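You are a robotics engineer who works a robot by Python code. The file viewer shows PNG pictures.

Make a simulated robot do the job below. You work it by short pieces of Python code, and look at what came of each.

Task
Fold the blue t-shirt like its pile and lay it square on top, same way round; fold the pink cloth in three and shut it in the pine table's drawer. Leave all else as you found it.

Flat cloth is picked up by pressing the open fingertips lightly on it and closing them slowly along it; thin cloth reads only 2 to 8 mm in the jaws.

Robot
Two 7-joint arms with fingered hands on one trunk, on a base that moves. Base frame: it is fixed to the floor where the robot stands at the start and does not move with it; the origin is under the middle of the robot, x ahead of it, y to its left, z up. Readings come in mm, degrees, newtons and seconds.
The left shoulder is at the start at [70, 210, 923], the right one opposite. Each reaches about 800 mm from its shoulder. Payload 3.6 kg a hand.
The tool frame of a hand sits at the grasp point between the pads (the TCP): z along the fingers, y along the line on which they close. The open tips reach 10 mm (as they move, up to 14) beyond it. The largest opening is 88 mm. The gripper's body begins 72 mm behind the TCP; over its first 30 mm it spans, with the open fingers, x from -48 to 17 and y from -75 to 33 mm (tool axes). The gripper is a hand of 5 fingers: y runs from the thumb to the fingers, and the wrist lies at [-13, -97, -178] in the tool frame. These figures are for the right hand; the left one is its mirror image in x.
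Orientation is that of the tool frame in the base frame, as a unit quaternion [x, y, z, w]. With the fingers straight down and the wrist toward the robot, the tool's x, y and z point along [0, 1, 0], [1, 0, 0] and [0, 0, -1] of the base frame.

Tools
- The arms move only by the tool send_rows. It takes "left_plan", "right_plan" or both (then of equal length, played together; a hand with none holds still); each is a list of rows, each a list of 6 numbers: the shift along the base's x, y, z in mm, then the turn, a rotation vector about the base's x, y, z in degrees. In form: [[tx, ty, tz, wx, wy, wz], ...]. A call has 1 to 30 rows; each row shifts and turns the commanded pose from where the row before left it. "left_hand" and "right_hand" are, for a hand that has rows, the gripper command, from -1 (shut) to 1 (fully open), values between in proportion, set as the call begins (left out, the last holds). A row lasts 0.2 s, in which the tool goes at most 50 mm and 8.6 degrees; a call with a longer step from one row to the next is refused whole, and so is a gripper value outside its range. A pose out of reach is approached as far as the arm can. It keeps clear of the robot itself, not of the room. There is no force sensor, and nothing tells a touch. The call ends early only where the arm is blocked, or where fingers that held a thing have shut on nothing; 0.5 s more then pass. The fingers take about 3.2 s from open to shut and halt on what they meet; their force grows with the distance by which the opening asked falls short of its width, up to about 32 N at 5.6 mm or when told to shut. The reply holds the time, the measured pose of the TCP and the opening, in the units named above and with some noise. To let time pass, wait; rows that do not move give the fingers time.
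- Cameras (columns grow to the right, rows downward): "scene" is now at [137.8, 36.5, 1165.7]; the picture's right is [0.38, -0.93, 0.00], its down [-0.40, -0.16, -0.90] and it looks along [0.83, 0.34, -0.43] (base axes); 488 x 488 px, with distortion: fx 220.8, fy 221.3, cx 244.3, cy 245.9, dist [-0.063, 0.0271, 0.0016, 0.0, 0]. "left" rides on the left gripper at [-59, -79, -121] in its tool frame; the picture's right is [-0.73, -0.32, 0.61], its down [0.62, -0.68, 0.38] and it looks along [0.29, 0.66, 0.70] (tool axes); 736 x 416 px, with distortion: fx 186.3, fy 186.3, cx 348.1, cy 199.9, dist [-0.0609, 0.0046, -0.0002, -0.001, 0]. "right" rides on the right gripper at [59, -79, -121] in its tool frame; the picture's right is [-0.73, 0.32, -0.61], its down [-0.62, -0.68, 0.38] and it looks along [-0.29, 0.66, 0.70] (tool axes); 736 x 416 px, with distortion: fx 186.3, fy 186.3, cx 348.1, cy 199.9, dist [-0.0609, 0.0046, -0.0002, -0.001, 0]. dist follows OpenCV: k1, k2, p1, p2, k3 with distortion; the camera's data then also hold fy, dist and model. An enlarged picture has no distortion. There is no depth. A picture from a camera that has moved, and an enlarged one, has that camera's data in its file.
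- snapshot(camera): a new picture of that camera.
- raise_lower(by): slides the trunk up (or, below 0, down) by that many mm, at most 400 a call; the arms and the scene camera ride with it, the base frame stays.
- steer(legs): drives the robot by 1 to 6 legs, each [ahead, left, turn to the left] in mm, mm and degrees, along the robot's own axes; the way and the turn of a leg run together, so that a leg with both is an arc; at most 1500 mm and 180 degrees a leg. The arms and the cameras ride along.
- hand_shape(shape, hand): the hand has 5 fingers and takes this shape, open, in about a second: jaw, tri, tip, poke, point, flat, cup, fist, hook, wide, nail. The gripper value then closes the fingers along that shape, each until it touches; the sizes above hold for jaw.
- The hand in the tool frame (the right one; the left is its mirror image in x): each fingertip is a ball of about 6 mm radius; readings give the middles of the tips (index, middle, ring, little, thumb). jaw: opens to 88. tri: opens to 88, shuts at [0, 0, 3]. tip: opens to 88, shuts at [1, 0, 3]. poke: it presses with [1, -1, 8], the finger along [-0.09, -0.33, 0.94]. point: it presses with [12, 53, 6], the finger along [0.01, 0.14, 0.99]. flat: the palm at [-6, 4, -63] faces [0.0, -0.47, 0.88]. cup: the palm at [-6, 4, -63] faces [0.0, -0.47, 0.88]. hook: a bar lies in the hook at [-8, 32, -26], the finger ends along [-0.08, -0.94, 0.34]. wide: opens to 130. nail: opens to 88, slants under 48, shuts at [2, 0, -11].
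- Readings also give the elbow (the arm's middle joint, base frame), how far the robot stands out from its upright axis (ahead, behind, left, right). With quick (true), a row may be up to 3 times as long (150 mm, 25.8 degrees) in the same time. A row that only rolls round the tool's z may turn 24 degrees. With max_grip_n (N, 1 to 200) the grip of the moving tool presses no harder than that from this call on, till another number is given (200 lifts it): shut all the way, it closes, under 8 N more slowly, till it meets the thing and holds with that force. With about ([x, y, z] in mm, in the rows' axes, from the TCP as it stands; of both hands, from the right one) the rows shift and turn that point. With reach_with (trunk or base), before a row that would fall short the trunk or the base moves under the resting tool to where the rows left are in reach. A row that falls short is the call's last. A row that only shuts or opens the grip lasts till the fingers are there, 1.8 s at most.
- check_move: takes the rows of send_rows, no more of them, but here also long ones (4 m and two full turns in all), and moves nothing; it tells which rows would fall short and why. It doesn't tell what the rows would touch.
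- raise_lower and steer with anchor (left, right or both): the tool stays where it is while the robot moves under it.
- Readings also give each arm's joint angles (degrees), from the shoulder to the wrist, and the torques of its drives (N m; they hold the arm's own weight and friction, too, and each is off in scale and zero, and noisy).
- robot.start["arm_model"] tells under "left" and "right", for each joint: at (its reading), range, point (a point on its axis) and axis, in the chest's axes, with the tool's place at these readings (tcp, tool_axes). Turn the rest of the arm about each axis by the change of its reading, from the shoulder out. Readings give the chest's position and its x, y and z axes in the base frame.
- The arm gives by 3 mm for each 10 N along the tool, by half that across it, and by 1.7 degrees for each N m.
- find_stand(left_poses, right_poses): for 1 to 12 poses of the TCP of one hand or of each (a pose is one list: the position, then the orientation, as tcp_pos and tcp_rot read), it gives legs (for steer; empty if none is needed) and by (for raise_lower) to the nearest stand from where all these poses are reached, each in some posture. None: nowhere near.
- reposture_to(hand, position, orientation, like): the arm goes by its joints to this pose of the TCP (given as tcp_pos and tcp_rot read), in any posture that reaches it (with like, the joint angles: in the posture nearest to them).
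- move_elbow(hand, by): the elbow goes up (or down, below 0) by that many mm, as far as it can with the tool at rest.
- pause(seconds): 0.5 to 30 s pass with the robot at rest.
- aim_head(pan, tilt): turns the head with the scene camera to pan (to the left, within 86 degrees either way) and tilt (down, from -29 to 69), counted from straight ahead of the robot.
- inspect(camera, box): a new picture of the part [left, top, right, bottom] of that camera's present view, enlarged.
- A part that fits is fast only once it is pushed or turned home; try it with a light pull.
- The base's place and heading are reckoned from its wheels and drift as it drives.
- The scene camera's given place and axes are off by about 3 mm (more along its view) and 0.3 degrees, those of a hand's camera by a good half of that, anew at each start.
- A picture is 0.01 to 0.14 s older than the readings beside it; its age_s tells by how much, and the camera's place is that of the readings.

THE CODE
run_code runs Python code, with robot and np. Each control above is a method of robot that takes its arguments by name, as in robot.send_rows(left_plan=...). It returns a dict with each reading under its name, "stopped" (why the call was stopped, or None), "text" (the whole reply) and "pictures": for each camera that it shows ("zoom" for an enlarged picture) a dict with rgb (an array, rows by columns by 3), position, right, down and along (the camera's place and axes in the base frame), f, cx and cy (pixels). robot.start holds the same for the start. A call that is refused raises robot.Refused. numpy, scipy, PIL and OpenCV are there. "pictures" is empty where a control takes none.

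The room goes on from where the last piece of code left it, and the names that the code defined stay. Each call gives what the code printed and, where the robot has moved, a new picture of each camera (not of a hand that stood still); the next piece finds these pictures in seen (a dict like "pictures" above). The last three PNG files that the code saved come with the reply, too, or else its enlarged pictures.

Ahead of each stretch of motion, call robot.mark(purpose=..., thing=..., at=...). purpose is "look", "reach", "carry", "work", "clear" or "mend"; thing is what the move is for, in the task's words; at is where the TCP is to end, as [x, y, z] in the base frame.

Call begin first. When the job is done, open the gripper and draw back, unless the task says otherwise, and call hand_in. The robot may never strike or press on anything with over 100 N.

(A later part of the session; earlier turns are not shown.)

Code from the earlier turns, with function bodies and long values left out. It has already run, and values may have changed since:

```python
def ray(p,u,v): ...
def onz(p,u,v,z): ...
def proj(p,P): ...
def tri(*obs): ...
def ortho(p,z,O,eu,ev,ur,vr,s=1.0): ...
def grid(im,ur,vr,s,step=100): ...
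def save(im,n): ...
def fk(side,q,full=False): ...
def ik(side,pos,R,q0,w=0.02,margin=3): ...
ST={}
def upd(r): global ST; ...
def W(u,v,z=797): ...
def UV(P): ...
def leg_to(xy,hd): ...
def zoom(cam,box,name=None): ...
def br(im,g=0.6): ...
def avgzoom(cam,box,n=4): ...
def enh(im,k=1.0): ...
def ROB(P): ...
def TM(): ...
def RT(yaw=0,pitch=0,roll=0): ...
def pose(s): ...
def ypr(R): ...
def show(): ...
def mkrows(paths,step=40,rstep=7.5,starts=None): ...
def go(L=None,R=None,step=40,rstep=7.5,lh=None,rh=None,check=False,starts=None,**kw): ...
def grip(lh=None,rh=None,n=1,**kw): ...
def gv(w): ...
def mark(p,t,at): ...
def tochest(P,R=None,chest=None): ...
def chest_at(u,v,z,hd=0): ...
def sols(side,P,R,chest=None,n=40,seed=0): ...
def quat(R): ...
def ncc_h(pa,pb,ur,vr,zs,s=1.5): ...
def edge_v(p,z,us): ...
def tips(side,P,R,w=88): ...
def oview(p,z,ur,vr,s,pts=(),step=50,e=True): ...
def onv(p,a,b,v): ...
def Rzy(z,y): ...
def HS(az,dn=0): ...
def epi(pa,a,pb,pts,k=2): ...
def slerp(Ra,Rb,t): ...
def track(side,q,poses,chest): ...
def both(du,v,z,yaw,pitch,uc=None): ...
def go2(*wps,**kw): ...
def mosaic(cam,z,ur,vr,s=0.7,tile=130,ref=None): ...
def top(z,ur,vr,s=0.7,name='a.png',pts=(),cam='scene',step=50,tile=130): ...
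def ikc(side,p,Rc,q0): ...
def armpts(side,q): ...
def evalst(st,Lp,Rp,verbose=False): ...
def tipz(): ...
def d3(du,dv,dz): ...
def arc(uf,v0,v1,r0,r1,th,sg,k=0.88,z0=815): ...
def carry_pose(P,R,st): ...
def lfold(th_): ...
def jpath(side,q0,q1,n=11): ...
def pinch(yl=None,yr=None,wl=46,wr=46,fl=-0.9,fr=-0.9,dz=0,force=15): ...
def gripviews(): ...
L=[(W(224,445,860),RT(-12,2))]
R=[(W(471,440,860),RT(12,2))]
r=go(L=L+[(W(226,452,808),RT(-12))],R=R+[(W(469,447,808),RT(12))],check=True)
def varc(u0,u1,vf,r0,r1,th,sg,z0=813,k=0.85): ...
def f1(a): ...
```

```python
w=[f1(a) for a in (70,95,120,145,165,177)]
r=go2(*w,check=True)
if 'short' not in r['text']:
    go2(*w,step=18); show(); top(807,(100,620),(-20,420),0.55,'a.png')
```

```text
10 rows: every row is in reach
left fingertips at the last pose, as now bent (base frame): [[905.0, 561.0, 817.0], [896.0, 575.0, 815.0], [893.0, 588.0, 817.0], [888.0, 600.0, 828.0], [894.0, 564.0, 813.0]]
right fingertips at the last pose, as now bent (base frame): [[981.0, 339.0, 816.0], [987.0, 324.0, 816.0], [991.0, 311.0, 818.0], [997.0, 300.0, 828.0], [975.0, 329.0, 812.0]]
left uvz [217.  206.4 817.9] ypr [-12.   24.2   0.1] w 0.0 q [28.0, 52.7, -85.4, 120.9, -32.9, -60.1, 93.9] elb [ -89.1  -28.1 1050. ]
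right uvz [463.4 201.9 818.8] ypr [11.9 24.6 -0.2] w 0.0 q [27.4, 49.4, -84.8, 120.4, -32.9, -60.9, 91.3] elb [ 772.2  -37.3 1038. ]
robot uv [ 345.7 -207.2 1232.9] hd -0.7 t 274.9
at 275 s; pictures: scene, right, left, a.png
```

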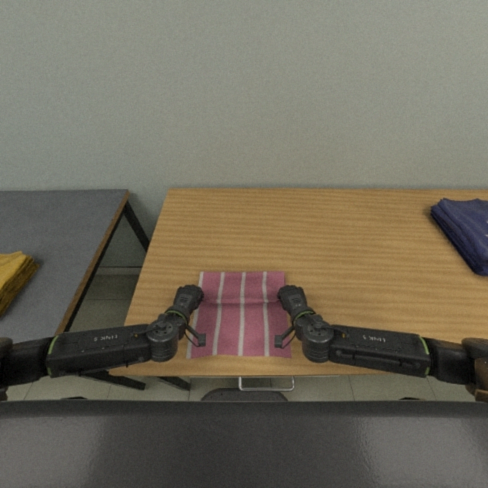

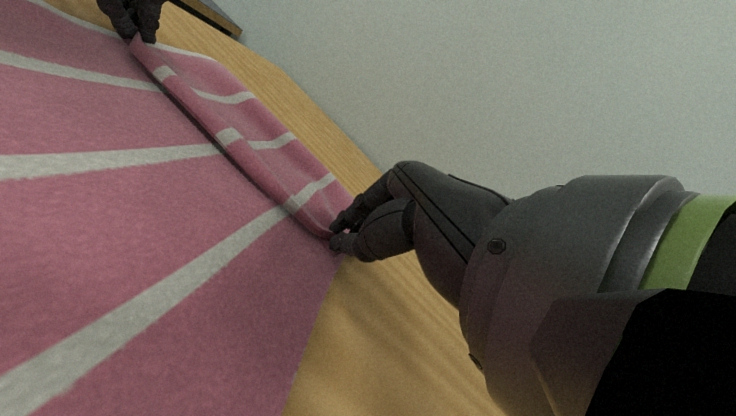

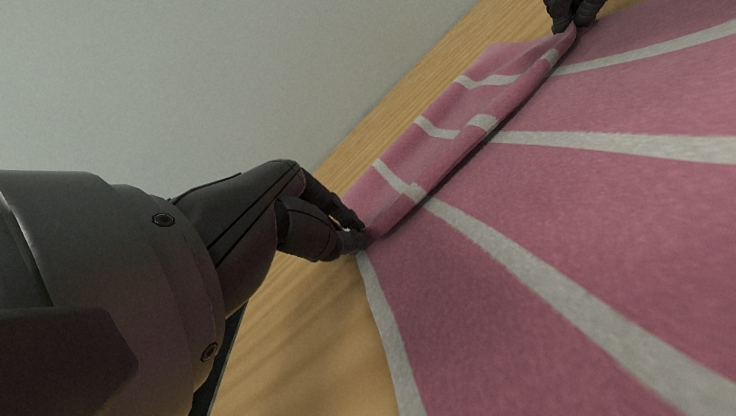

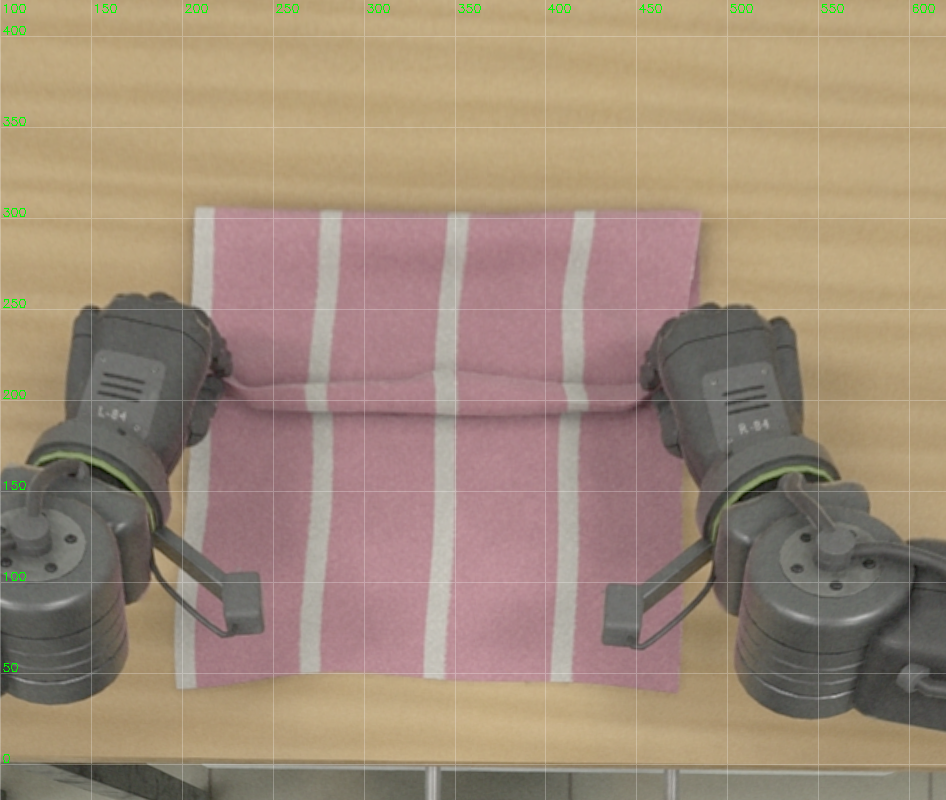

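```python
w=[((W(217,238,865),RT(-12,20)),(W(464,234,865),RT(12,20))),((W(217,252,878),RT(-12,20)),(W(464,248,878),RT(12,20))),((W(217,238,842),RT(-12,23)),(W(464,234,842),RT(12,23))),((W(217,231,819),RT(-12,25)),(W(464,227,819),RT(12,25)))]
go2(*w,step=14); show(); top(807,(100,620),(-20,420),0.55,'a.png')
```

```text
left uvz [216.6 231.6 818.6] ypr [-12.1  25.4   0.3] w 0.0 q [29.4, 51.5, -83.4, 117.6, -31.7, -57.2, 93.6] elb [ -84.4  -21.3 1048. ]
right uvz [464.3 227.1 818.4] ypr [11.8 24.6  0.1] w 0.0 q [29.0, 48.3, -82.4, 117.2, -29.7, -57.6, 90.0] elb [ 768.1  -28.3 1037. ]
robot uv [ 345.7 -207.2 1232.3] hd -0.7 t 277.8
at 278 s; pictures: scene, right, left, a.png
```

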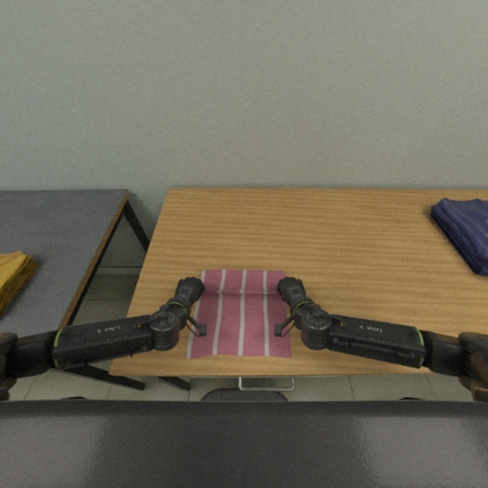

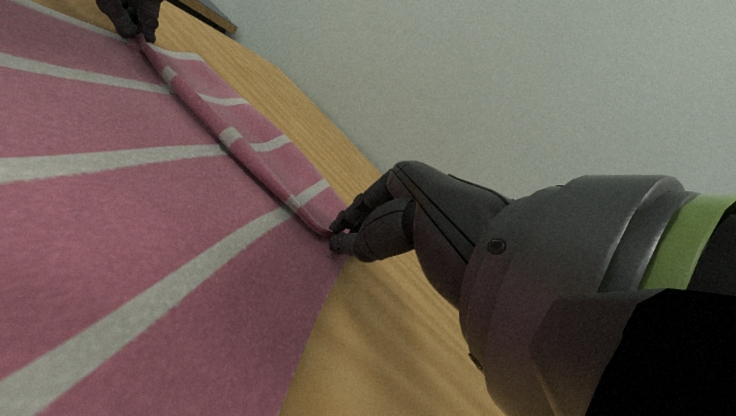

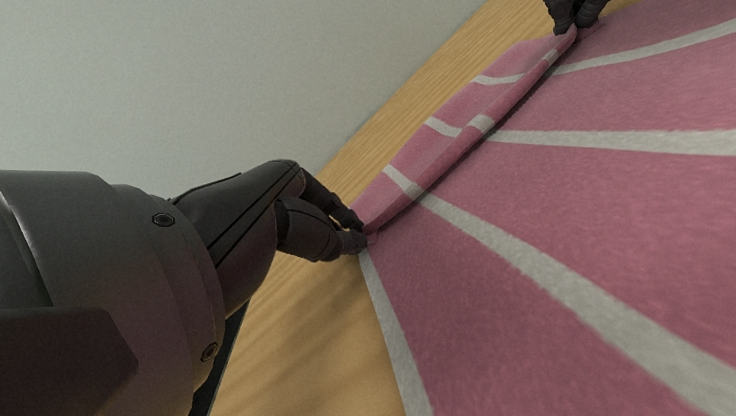

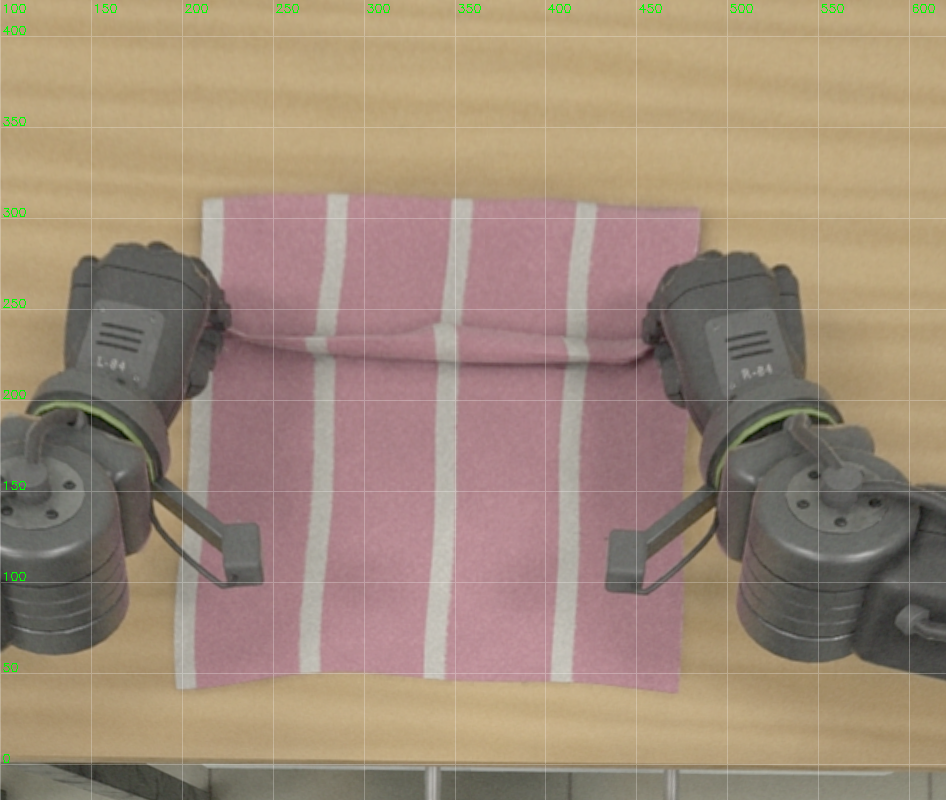

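```python
mark('clear','pink cloth',W(485,190,890))
w=[((W(217,229,826),RT(-12,22)),(W(464,225,826),RT(12,22))),((W(215,215,850),RT(-12,18)),(W(466,211,850),RT(12,18))),((W(170,215,910),RT(-25,18)),(W(510,211,910),RT(25,18)))]
r=go2(*w,check=True)
if 'short' not in r['text']:
    go2(*w,step=[1.2,10,25],lh=gv(34),rh=gv(34)); show(); top(807,(100,620),(-20,420),0.55,'a.png')
```

```text
4 rows: every row is in reach
left fingertips at the last pose, as now bent (base frame): [[895.0, 607.0, 908.0], [889.0, 622.0, 907.0], [889.0, 635.0, 909.0], [889.0, 648.0, 921.0], [884.0, 610.0, 906.0]]
right fingertips at the last pose, as now bent (base frame): [[1004.0, 299.0, 907.0], [1013.0, 285.0, 907.0], [1020.0, 274.0, 910.0], [1029.0, 265.0, 920.0], [1000.0, 287.0, 905.0]]
left uvz [169.7 215.3 911.1] ypr [-25.1  17.8  -0.3] w 33.7 q [42.1, 72.8, -81.1, 134.2, -1.1, -41.4, 73.4] elb [-146.6  -45.  1148. ]
right uvz [510.2 211.4 910.3] ypr [25.1 18.1  0.1] w 35.7 q [42.7, 68.8, -81.6, 134.1, -0.8, -44.0, 71.6] elb [ 834.3  -45.6 1133.9]
robot uv [ 345.7 -207.2 1232.4] hd -0.7 t 281.0
at 281 s; pictures: scene, right, left, a.png
```

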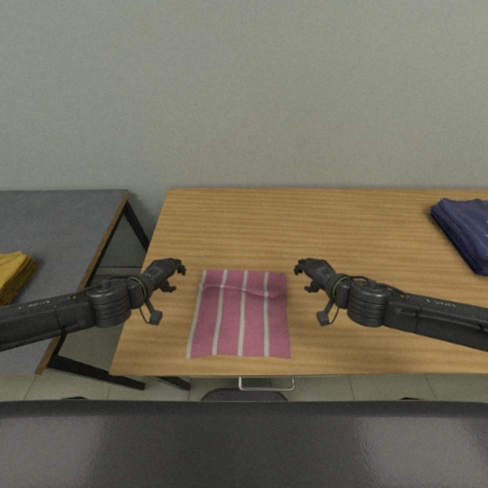

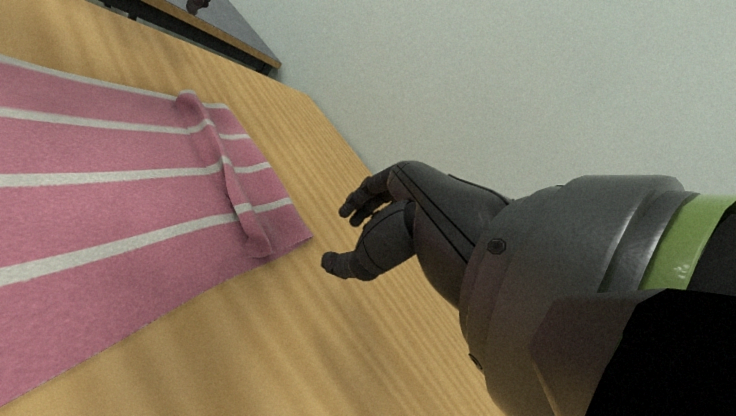

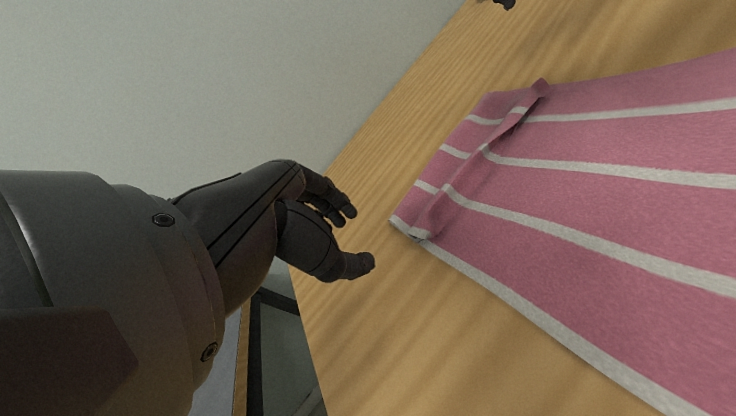

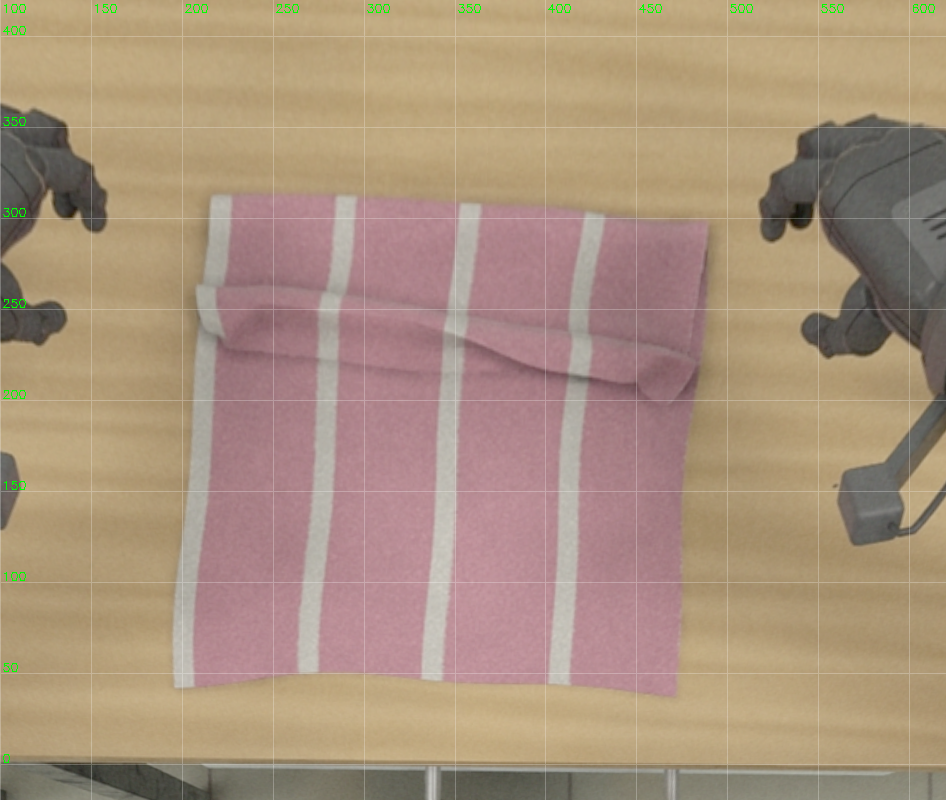

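```python
Zs=avgzoom('scene',[192,255,297,315],3); zl=avgzoom('left',[375,65,575,260],3); zr=avgzoom('right',[160,75,330,275],3)
save(enh(Zs['rgb'],2),'a.png'); save(enh(zl['rgb'],2),'b.png'); save(enh(zr['rgb'],2),'c.png')
```

```text
at 281 s; pictures: a.png, b.png, c.png
```

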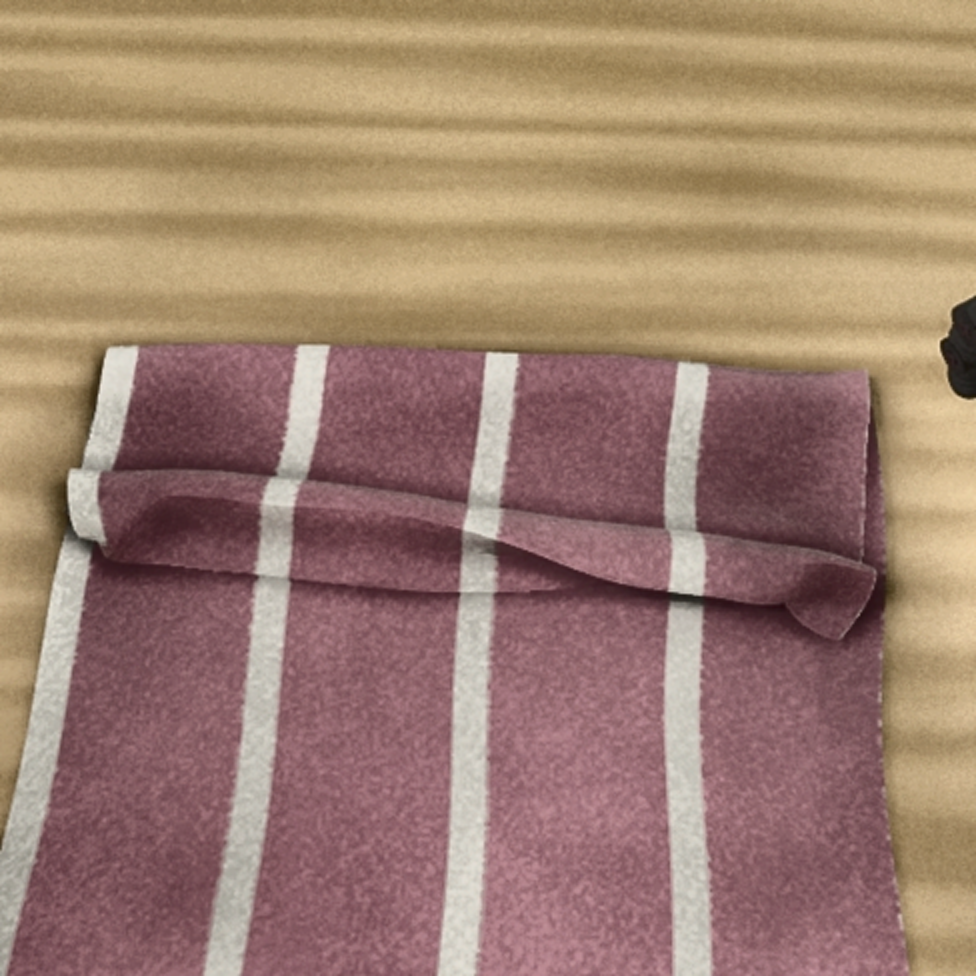

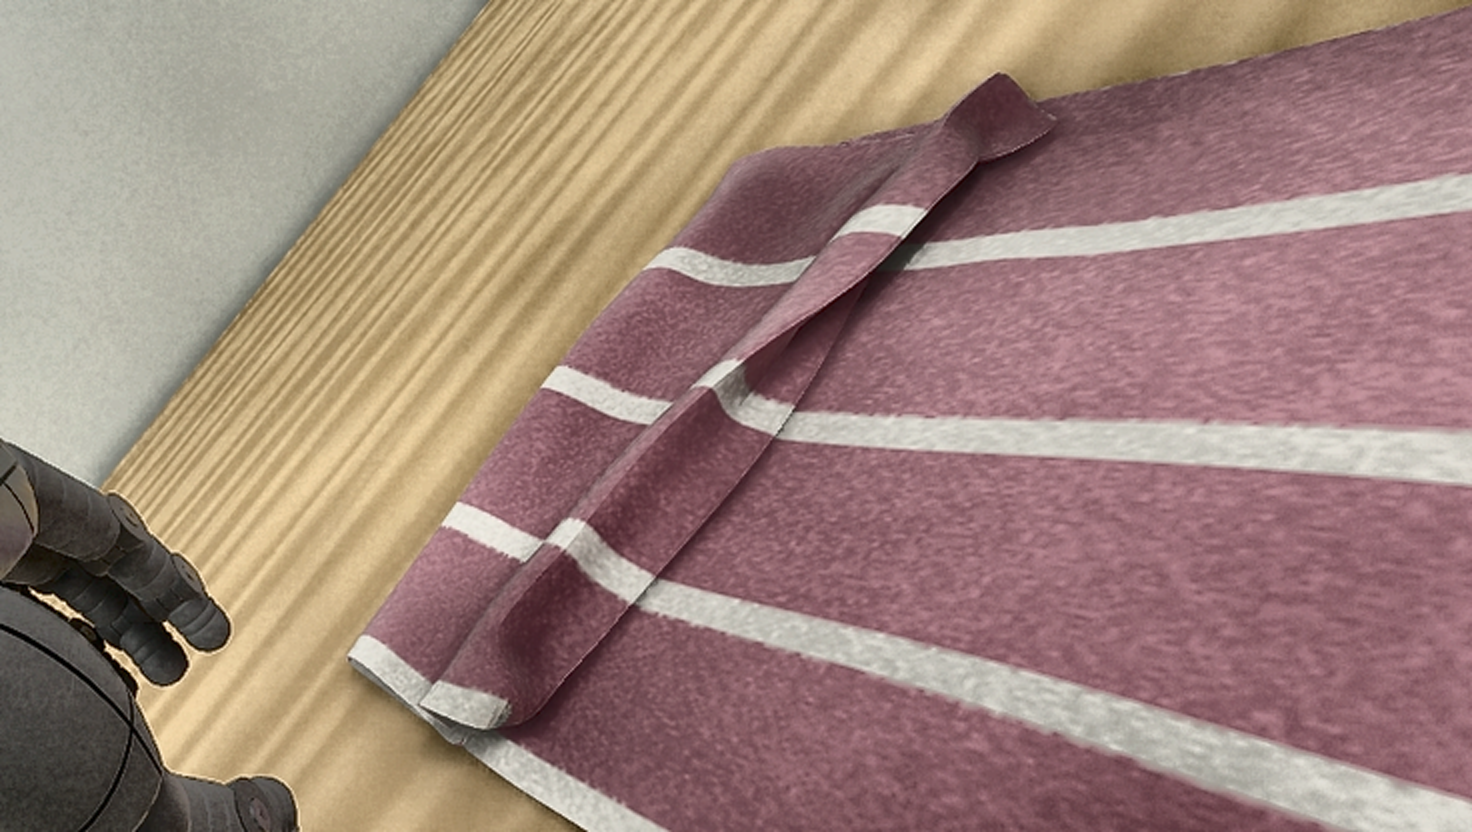

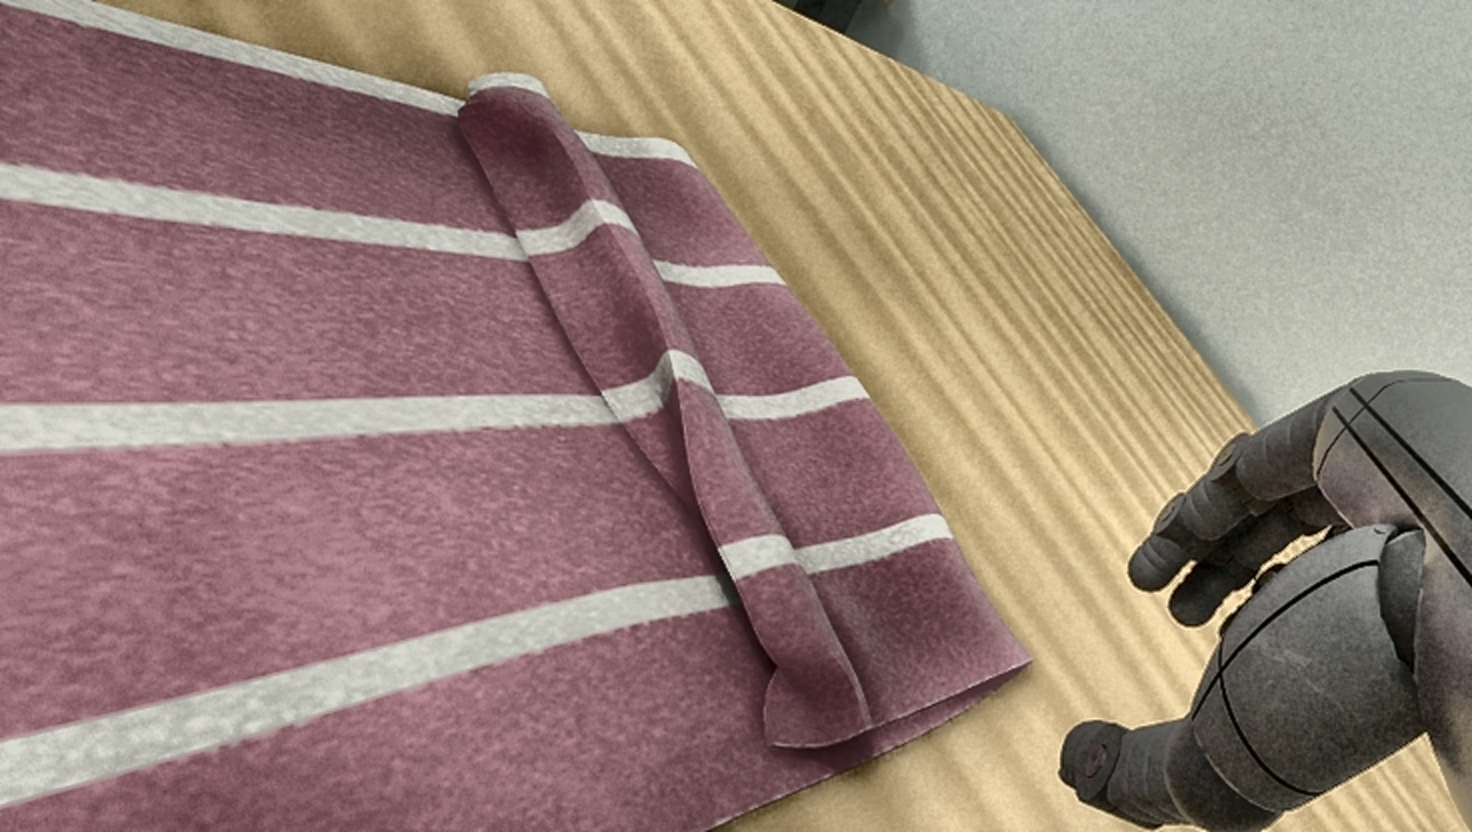

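```python
for nm,a,b,c in [('edge2',(272,575),(645,590),(522,245)),('crest2',(277,505),(572,528),(597,212)),('edge3',(477,592),(785,420),(612,405)),('crest3',(478,535),(722,372),(672,362)),('front4',(687,596),(912,222),(727,565)),('cornerR',(838,638),(1055,120),(773,745)),('notchR',(785,603),(975,160),(775,665)),('topR',(876,570),(1000,72),(868,725)),('foldR',(868,372),(745,155),(1030,660)),('foldL',(108,347),(350,657),(685,148)),('leftcurl',(104,545),(515,715),(465,105))]:
    X,e=tri((Zs,a[0]/2,a[1]/2),(zl,b[0]/2,b[1]/2),(zr,c[0]/2,c[1]/2)); print(nm,UV(X),e)
print(UV(tri((Zs,35,235),(zl,211,352.5))[0]))
```

```text
edge2 [279.7 224.2 802.2] [0.5, 0.3, 0.2]
crest2 [283.  239.6 824.3] [0.5, 1.8, 1.5]
edge3 [348.8 217.  803.6] [0.2, 0.1, 0.2]
crest3 [349.4 228.1 824.4] [0.8, 1.2, 0.5]
front4 [417.7 210.2 815.8] [1.3, 1.3, 0.3]
cornerR [467.9 198.7 805.2] [1.0, 0.7, 0.6]
notchR [449.8 208.8 810.6] [0.7, 0.8, 0.3]
topR [479.4 214.3 820.2] [0.5, 0.9, 0.4]
foldR [488.6 294.2 811. ] [1.0, 0.6, 0.6]
foldL [215.9 309.4 809.6] [1.8, 1.4, 1.0]
leftcurl [223.  231.2 810.1] [1.5, 0.9, 0.7]
[210.4 258.3 814.8]
at 281 s; pictures: none, as the robot has not moved
```

```python
RL=RT(-4); RR=RT(4)
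L=[(W(246,252,850),RL),(W(246,252,810),RL)]; R=[(W(464,227,850),RR),(W(464,227,810),RR)]
r=go(L=L,R=R,check=True)
if 'short' not in r['text']:
    mark('mend','pink cloth',W(464,227,810))
    go(L=L,R=R,step=[22,7],lh=gv(29),rh=gv(30)); show(); tipz(); gripviews()
```

```text
5 rows: every row is in reach
left fingertips at the last pose, as now bent (base frame): [[974.0, 556.0, 806.0], [970.0, 569.0, 807.0], [967.0, 583.0, 810.0], [964.0, 594.0, 820.0], [928.0, 547.0, 807.0]]
right fingertips at the last pose, as now bent (base frame): [[1022.0, 354.0, 807.0], [1028.0, 342.0, 807.0], [1034.0, 329.0, 810.0], [1041.0, 318.0, 820.0], [982.0, 330.0, 808.0]]
left uvz [245.8 251.4 811.2] ypr [-3.9  0.1  0.1] w 30.3 q [44.2, 40.4, -83.3, 111.0, 12.3, -70.1, 78.4] elb [ -37.9   48.9 1055. ]
right uvz [463.8 227.2 812.2] ypr [4.  0.1 0.1] w 29.9 q [41.9, 43.3, -83.1, 115.4, 10.4, -70.0, 78.1] elb [ 748.2   24.  1055. ]
robot uv [ 345.7 -207.2 1233.2] hd -0.7 t 283.7
left [[252.4, 272.3, 808.2], [238.9, 271.7, 809.0], [223.9, 273.5, 811.4], [211.4, 275.1, 820.8], [244.0, 230.7, 809.2]]
right [[456.9, 248.1, 809.3], [471.6, 248.4, 809.2], [485.0, 249.6, 812.5], [498.4, 251.6, 821.7], [465.9, 205.7, 809.7]]
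at 284 s; pictures: scene, right, left, g.png
```

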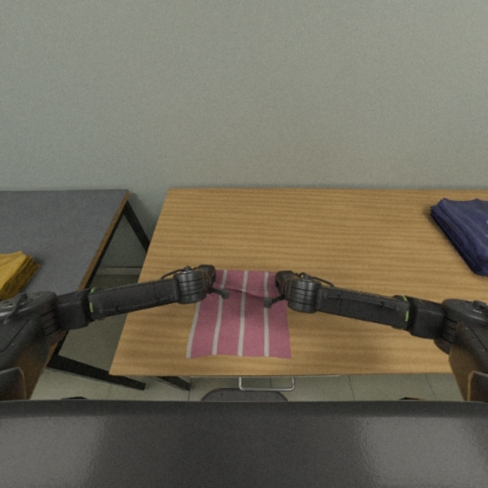

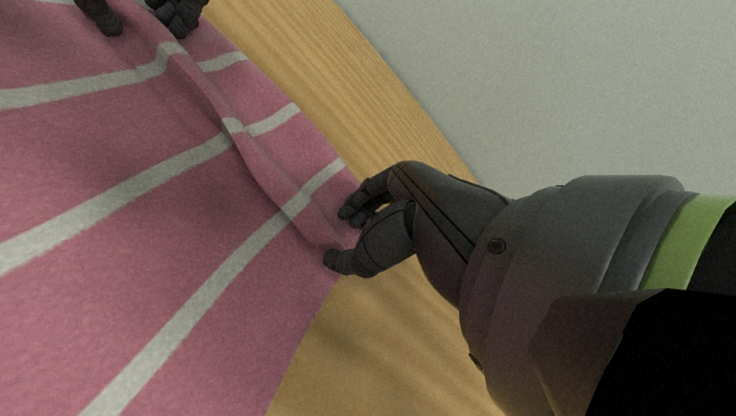

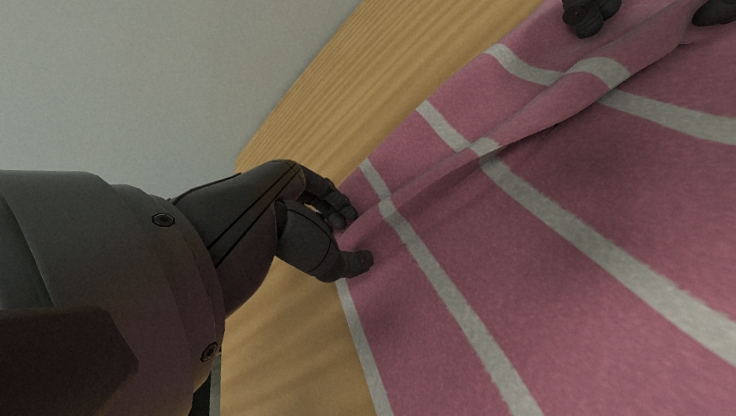

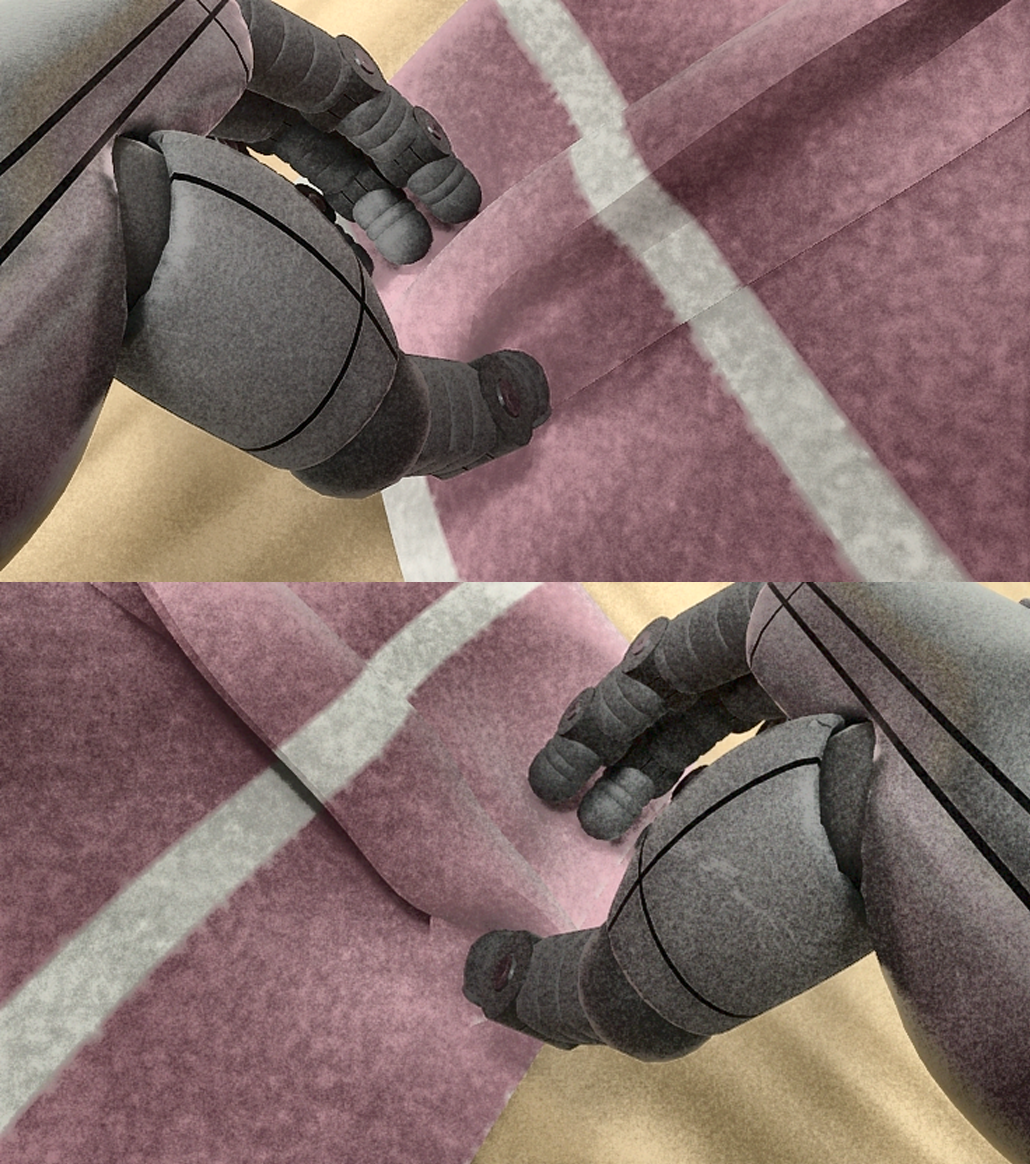

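```python
import inspect as _i
show()
```

```text
left uvz [245.8 251.4 811.2] ypr [-3.9  0.1  0.1] w 30.3 q [44.2, 40.4, -83.3, 111.0, 12.3, -70.1, 78.4] elb [ -37.9   48.9 1055. ]
right uvz [463.8 227.2 812.2] ypr [4.  0.1 0.1] w 29.9 q [41.9, 43.3, -83.1, 115.4, 10.4, -70.0, 78.1] elb [ 748.2   24.  1055. ]
robot uv [ 345.7 -207.2 1233.2] hd -0.7 t 283.7
at 284 s; pictures: none, as the robot has not moved
```

```python
mark('mend','pink cloth',W(246,238,811))
r=upd(robot.send_rows(left_plan=[d3(0,-13.5/11,0)]*11+[[0]*6]*2, right_plan=[d3(0,3/11,0)]*11+[[0]*6]*2,left_hand=1,right_hand=1))
show(); print(ST['left_fingertips'],ST['right_fingertips'])
top(807,(100,620),(-20,420),0.55)
gripviews()
```

```text
left uvz [245.7 239.6 810.8] ypr [-3.9  0.4  0.2] w 80.6 q [44.1, 41.3, -84.8, 113.5, 10.7, -71.4, 80.3] elb [ -42.1   46.2 1055. ]
right uvz [463.6 231.2 811. ] ypr [ 4.1  0.6 -0. ] w 82.3 q [42.0, 43.2, -83.0, 114.9, 10.0, -69.6, 78.0] elb [ 747.2   24.3 1053. ]
robot uv [ 345.7 -207.2 1232. ] hd -0.7 t 286.6
[[-5.6, 49.4, 3.1], [8.9, 49.9, 2.4], [22.6, 51.2, 0.4], [36.3, 47.0, -15.0], [-0.5, -49.4, 1.0]] [[4.5, 49.2, 3.1], [-9.8, 49.4, 3.0], [-23.3, 49.4, 0.8], [-35.8, 46.1, -14.8], [-0.3, -49.9, 1.2]]
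at 288 s; pictures: scene, right, left, a.png, g.png
```

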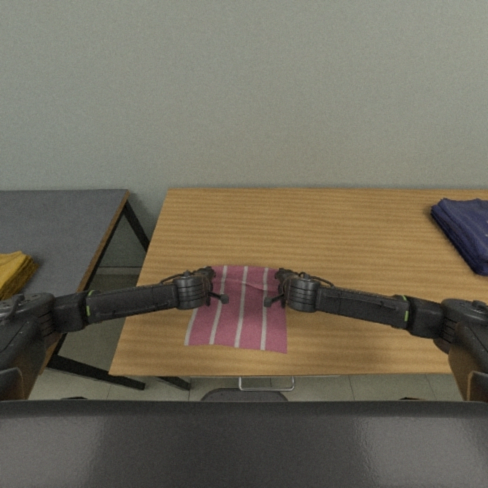

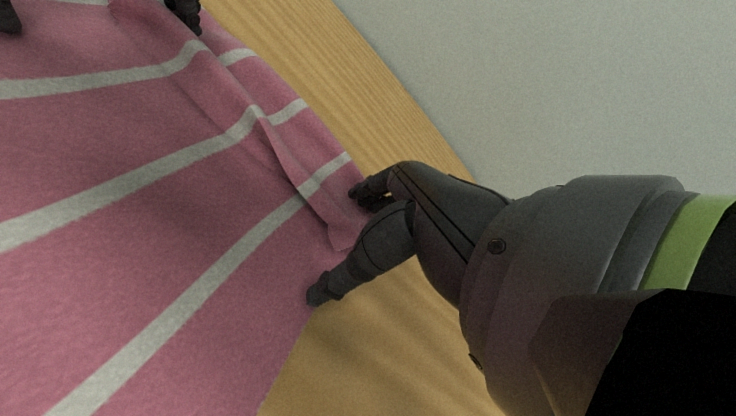

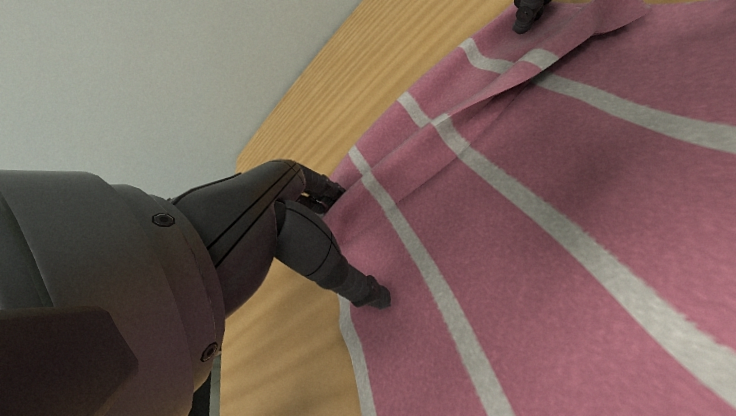

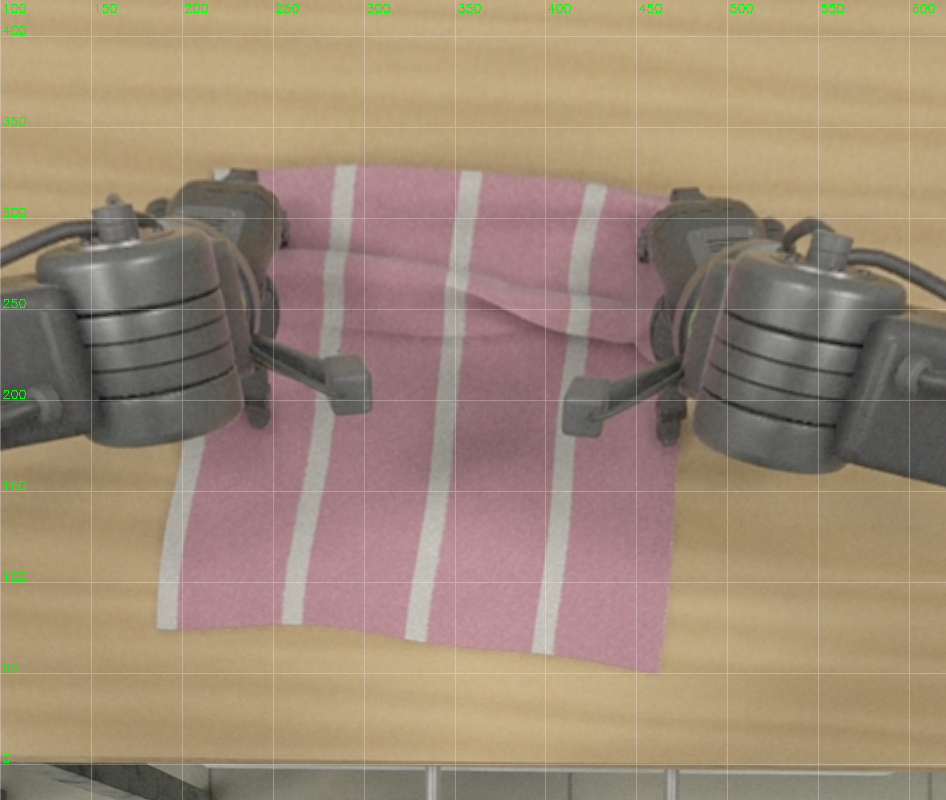

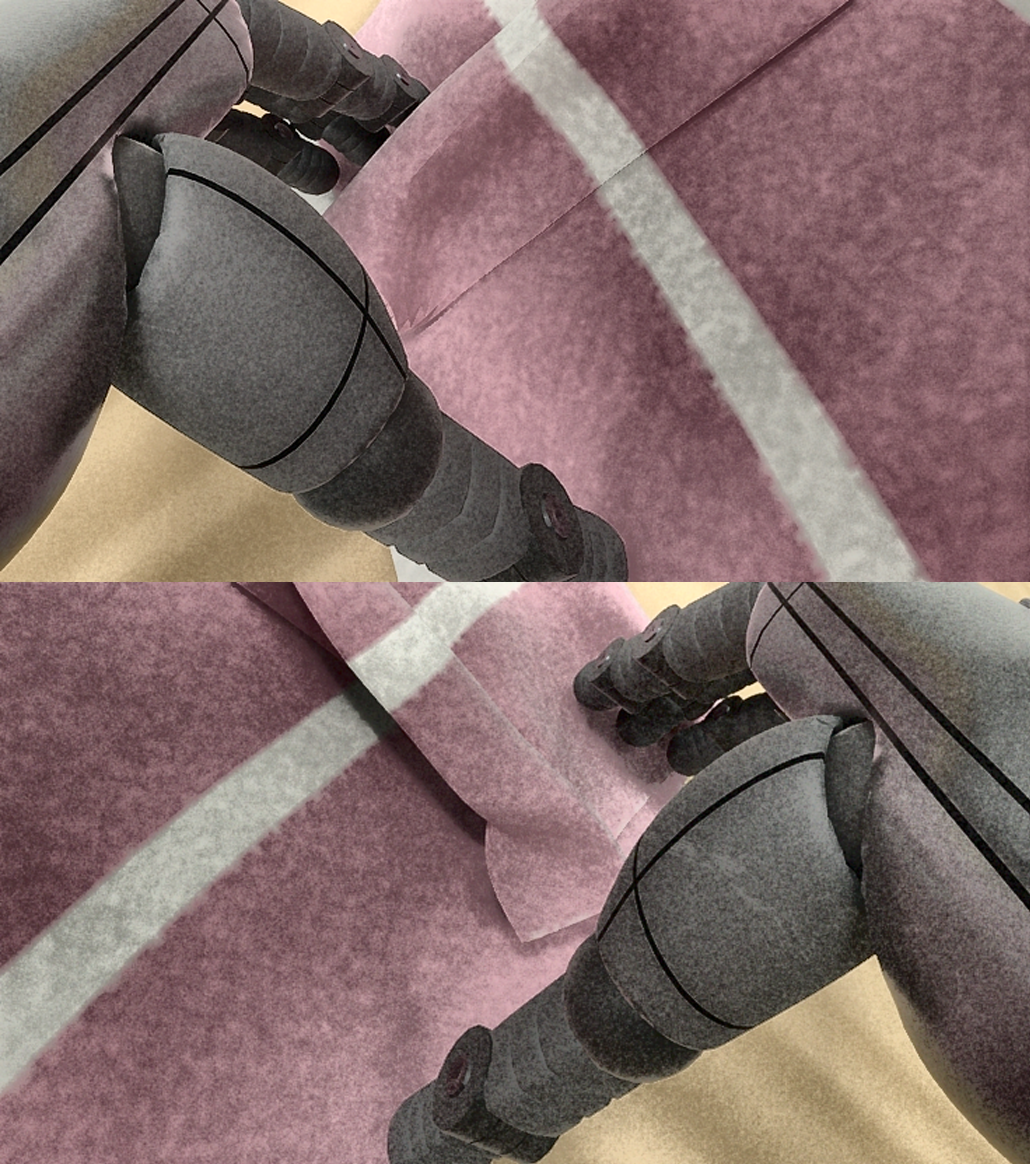

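```python
z1=zoom('left',[320,0,660,230]); z2=zoom('right',[90,0,400,280])
save(enh(z1['rgb'],1.3),'a.png'); save(enh(z2['rgb'],1.3),'b.png')
z3=avgzoom('scene',[175,250,305,365],6); save(enh(z3['rgb'],1.3),'c.png')
print(z1['rgb'].shape,z2['rgb'].shape,z3['rgb'].shape)
```

```text
(416, 736, 3) (416, 736, 3) (488, 488, 3)
at 292 s; pictures: a.png, b.png, c.png
```

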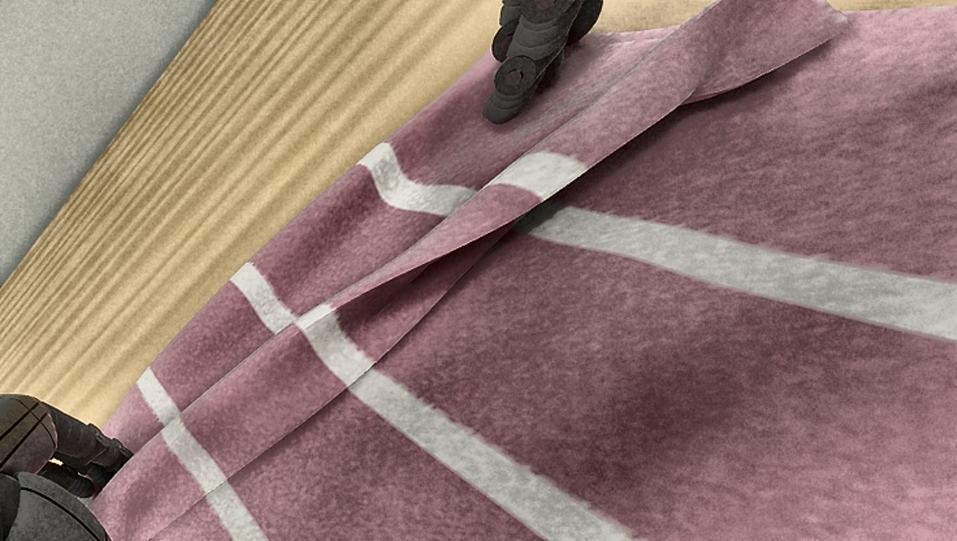

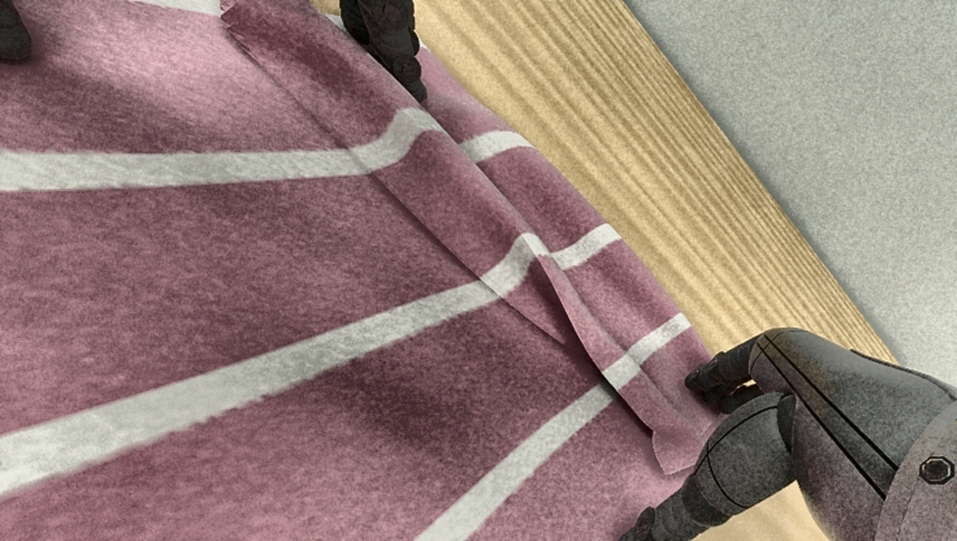

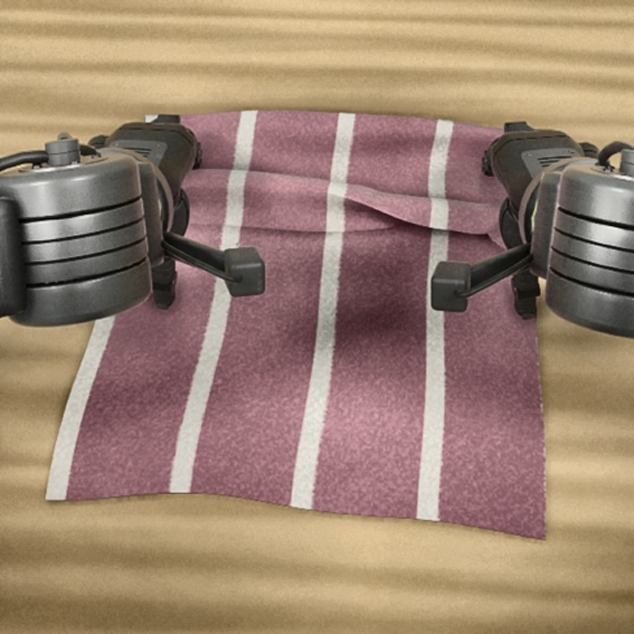

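```python
pl=robot.snapshot(camera='left')['pictures']['left']; pr=robot.snapshot(camera='right')['pictures']['right']
print(UV(pl['position']),UV(pr['position']))
top(803,(150,520),(20,360),0.5,'a.png',cam='left')
top(803,(150,520),(20,360),0.5,'b.png',cam='right')
```

```text
[298.9 155.7 930.7] [409.9 146.1 930.8]
at 300 s; pictures: a.png, b.png
```

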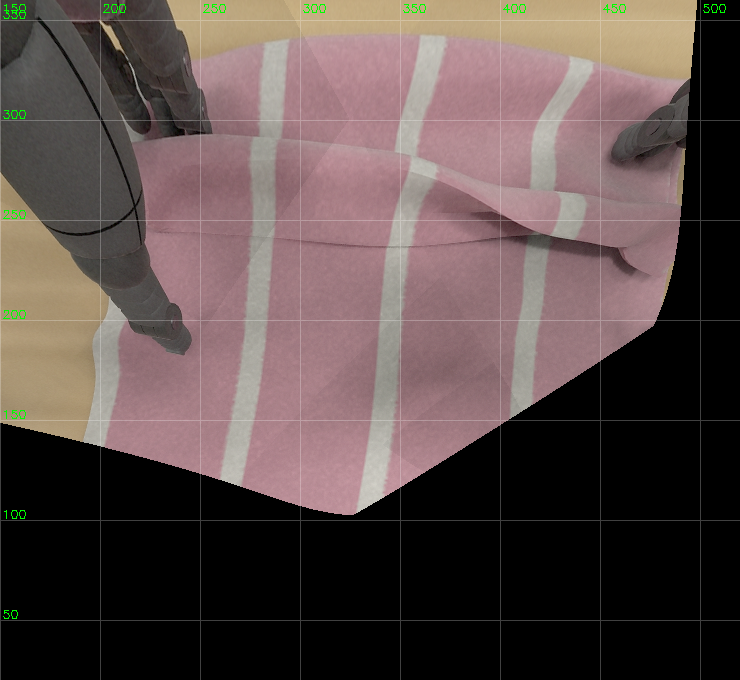

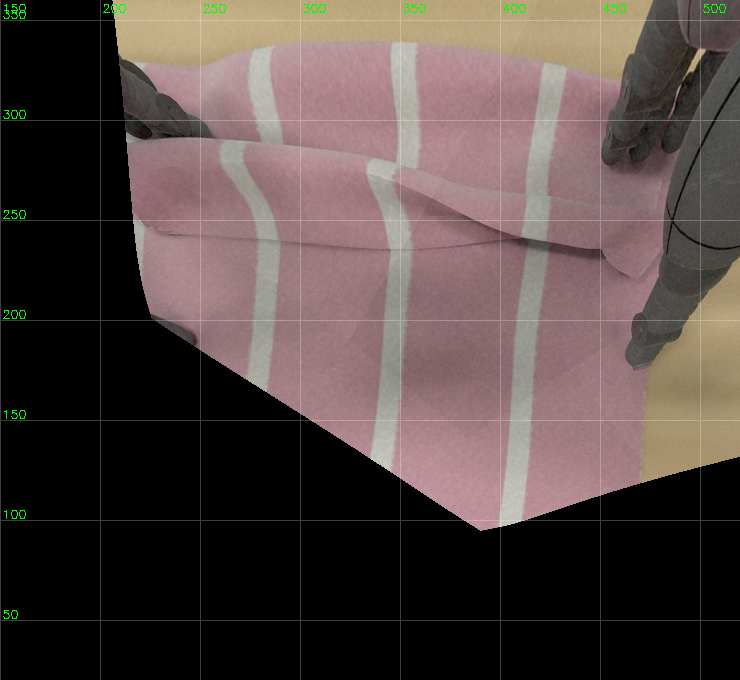

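```python
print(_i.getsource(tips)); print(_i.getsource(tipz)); tipz()
a1=zoom('left',[310,150,420,260]); a2=zoom('right',[120,0,230,70])
b1=zoom('left',[560,0,680,70]); b2=zoom('right',[280,180,390,290])
save(np.vstack([enh(a1['rgb'],1.4),enh(a2['rgb'],1.4)]),'a.png'); save(np.vstack([enh(b1['rgb'],1.4),enh(b2['rgb'],1.4)]),'b.png')
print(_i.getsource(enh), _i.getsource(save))
```

```text
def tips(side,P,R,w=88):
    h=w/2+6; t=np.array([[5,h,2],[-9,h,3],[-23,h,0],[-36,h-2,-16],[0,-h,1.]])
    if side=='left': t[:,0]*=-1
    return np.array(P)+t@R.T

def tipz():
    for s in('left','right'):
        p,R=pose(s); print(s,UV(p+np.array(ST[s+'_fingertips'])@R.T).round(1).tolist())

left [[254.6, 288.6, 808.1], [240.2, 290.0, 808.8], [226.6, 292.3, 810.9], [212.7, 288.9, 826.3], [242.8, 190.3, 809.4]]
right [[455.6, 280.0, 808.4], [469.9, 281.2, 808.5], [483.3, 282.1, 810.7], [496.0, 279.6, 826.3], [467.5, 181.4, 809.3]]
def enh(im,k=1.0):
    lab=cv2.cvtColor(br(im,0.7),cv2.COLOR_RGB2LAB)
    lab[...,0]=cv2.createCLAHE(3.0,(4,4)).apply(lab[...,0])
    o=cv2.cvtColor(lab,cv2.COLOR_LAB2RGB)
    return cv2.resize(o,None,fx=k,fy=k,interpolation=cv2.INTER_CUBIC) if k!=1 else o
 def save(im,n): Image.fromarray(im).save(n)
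at 303 s; pictures: a.png, b.png
```

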